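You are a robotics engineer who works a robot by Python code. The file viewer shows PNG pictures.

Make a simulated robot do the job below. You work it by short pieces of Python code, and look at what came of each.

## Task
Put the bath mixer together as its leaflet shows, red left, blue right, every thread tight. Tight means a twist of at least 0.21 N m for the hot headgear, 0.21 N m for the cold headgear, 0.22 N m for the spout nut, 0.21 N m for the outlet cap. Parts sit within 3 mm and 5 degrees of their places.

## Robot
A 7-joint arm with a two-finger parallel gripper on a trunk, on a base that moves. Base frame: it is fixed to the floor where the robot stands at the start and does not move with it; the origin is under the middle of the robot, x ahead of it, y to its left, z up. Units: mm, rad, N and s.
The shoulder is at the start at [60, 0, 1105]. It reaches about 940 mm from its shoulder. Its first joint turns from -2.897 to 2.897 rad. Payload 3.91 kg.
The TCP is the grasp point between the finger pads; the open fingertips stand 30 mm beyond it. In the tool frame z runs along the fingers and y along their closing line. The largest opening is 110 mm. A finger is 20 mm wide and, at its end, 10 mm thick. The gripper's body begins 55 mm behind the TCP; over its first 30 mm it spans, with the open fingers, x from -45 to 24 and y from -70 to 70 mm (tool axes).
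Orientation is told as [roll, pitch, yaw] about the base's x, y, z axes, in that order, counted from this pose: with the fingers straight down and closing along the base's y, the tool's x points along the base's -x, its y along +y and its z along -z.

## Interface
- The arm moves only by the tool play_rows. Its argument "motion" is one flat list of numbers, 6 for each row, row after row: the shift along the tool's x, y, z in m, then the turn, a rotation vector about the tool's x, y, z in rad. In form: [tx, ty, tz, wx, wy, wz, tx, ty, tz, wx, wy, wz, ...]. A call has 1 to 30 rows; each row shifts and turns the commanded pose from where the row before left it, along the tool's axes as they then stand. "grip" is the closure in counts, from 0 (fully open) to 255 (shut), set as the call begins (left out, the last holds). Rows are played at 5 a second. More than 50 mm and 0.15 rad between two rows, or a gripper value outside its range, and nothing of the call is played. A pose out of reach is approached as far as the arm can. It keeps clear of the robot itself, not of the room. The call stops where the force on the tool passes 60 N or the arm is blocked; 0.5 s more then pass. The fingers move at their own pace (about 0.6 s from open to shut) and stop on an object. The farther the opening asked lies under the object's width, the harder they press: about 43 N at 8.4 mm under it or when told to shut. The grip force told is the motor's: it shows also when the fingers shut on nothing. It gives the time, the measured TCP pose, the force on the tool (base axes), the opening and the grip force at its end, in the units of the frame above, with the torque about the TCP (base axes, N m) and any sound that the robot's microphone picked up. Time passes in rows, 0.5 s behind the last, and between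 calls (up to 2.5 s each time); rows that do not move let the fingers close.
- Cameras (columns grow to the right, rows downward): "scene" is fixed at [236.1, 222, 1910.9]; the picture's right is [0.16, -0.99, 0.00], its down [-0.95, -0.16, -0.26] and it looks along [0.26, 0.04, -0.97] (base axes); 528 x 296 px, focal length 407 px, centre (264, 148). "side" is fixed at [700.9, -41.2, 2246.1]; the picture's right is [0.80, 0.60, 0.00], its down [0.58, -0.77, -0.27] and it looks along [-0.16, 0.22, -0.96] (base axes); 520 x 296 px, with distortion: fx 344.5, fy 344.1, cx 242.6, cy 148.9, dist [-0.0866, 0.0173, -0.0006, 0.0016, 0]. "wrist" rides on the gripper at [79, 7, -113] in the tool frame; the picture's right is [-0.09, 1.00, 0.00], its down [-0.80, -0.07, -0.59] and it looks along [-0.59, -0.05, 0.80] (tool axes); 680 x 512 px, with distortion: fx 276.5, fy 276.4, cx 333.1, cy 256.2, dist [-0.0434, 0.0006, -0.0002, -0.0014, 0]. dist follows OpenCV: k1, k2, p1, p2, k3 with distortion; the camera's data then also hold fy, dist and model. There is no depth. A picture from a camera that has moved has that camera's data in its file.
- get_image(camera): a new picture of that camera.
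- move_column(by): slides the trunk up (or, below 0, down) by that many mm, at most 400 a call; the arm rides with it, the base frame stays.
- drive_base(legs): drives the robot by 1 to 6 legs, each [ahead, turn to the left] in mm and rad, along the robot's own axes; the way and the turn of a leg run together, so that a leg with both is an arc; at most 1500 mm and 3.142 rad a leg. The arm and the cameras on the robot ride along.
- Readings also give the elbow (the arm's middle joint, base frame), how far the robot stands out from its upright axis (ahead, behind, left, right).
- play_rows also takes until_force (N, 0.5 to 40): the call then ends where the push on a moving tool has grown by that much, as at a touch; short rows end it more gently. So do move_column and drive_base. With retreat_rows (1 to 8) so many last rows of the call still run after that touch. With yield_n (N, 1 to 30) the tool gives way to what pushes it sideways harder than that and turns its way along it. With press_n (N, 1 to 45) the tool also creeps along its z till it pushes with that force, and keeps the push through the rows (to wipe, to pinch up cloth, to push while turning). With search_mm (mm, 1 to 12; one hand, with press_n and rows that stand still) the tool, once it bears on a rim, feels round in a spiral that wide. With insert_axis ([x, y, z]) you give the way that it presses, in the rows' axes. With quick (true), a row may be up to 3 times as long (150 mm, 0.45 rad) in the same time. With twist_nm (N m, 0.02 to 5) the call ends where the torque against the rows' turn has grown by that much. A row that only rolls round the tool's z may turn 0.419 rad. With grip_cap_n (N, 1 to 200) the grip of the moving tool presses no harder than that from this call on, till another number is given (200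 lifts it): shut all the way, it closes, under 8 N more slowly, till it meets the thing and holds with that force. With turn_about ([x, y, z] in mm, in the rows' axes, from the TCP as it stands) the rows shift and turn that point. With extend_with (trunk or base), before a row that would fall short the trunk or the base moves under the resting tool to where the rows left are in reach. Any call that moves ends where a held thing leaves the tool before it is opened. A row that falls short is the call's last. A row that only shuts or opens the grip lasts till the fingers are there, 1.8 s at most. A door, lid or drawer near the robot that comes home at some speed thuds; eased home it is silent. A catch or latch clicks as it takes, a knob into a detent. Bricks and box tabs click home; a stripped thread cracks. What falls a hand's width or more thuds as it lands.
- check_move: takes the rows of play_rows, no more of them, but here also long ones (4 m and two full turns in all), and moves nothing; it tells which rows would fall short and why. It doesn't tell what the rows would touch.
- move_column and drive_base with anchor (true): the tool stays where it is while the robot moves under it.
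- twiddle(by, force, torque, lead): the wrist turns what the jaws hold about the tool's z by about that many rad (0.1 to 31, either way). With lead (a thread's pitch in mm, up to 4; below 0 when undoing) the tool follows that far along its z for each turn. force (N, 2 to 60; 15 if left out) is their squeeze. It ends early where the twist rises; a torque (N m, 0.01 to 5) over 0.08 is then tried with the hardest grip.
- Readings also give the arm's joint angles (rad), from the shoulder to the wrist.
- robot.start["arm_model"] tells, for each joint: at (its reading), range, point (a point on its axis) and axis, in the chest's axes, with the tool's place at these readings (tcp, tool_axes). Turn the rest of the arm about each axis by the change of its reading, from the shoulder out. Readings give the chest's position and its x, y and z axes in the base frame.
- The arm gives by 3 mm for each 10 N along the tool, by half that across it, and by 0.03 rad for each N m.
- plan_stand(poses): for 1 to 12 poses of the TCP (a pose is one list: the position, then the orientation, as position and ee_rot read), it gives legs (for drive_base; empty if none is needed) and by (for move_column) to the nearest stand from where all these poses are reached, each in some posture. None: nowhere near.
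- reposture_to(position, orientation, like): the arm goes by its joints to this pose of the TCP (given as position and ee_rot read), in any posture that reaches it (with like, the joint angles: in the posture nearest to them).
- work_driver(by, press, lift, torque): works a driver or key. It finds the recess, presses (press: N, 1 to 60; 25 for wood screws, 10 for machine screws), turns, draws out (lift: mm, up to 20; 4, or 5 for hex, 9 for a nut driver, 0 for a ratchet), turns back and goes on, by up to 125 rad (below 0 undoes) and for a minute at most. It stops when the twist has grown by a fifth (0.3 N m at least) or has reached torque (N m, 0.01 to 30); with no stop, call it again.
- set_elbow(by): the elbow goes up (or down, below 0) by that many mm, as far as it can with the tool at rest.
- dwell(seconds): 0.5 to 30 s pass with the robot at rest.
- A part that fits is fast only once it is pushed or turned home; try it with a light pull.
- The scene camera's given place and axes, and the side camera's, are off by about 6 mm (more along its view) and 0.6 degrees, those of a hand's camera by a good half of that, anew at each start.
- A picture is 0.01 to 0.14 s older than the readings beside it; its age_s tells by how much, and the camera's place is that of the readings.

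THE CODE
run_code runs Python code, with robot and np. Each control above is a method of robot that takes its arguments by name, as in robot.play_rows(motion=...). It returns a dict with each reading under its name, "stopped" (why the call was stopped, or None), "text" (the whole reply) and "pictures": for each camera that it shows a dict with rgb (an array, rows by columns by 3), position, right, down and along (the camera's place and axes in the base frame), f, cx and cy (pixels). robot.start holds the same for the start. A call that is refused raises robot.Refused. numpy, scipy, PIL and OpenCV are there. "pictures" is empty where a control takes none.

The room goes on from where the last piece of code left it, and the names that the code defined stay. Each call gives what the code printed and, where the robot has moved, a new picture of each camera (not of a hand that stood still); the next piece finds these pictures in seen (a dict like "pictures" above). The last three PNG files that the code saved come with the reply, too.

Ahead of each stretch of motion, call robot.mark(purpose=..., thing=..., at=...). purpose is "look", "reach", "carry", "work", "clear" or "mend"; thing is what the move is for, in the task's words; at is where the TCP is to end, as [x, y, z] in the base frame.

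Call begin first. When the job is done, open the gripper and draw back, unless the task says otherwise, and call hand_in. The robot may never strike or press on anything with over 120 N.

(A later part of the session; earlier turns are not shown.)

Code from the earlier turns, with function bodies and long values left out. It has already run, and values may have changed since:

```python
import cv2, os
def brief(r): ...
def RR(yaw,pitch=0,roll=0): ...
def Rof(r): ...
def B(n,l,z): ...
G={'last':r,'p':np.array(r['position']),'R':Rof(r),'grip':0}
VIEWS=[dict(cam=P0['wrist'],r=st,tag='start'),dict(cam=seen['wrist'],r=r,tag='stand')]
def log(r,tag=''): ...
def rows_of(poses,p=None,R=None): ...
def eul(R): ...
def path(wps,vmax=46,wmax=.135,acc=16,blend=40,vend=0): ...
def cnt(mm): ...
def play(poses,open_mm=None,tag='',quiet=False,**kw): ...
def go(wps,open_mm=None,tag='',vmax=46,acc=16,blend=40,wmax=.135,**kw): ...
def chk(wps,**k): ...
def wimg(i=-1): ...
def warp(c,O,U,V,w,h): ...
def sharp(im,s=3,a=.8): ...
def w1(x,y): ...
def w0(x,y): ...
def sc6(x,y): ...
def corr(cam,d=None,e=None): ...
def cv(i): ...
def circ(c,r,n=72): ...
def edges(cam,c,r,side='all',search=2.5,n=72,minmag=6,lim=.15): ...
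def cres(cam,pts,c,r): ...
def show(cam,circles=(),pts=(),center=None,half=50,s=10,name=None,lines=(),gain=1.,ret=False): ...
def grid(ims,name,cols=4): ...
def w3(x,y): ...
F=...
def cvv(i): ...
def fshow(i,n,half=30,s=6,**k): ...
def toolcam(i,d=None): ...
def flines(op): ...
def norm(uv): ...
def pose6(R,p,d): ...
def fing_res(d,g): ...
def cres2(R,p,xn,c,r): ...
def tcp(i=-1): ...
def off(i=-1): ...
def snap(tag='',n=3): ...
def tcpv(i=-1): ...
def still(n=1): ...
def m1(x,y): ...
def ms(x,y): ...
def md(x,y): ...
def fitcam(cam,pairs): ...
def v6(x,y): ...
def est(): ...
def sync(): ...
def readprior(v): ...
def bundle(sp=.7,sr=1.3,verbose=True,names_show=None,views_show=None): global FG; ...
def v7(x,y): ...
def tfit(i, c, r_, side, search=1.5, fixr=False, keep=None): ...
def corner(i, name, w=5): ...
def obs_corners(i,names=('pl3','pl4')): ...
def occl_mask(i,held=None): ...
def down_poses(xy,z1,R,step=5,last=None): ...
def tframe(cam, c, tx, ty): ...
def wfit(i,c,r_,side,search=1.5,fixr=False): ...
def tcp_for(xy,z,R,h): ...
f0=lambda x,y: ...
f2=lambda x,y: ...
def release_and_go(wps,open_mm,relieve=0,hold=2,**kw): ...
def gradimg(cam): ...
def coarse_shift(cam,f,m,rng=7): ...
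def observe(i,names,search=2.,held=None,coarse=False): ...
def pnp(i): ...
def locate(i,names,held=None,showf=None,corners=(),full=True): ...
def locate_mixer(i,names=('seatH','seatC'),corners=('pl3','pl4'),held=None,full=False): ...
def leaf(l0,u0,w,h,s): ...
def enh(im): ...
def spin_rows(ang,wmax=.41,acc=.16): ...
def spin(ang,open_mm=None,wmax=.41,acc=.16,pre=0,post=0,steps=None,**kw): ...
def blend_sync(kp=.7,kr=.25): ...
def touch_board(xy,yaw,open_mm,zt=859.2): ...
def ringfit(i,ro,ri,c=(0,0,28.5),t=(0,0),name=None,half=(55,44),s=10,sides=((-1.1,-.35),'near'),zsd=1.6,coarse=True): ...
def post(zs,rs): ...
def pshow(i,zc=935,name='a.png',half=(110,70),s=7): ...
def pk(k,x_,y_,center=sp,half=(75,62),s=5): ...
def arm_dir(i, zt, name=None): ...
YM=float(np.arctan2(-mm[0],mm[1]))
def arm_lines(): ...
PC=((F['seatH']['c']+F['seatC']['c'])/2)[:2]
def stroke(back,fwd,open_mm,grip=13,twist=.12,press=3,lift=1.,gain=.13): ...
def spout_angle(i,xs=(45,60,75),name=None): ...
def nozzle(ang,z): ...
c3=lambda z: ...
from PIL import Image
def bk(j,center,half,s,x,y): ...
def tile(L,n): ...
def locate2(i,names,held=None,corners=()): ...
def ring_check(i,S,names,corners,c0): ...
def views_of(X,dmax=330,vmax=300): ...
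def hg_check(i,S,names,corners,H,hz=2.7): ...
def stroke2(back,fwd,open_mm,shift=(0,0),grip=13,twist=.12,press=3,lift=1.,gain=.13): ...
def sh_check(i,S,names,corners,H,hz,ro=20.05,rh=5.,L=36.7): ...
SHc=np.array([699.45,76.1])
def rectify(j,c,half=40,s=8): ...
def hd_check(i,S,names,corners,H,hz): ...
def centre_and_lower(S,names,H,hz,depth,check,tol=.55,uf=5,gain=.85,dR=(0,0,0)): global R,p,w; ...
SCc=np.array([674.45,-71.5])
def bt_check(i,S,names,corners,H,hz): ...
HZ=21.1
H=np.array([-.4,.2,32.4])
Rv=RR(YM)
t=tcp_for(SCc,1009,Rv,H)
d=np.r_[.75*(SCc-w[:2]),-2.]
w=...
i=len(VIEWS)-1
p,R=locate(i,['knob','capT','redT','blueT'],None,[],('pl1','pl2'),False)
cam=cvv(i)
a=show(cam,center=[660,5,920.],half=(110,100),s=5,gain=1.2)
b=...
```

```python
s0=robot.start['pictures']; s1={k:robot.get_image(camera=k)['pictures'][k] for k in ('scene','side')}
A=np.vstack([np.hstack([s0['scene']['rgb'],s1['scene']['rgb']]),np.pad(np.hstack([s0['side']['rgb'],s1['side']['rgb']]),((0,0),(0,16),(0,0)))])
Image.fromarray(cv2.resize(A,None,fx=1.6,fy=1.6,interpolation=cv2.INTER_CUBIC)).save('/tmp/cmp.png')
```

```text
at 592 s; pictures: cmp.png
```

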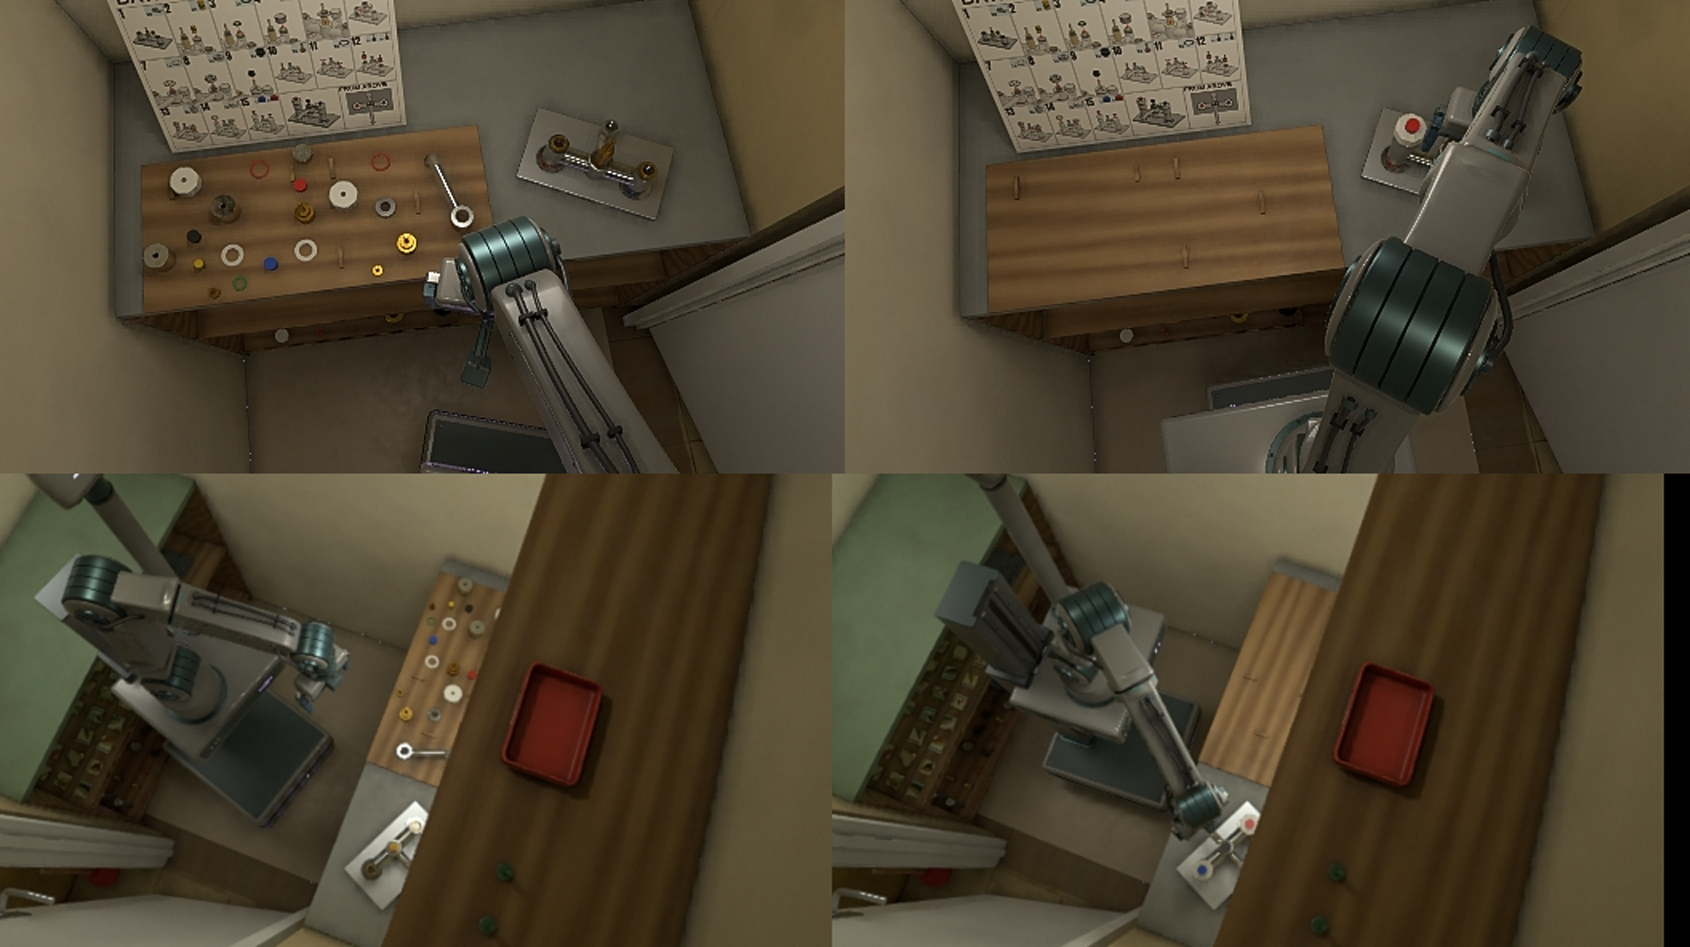

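Request:
hand_in()

```text
Handed in.
```

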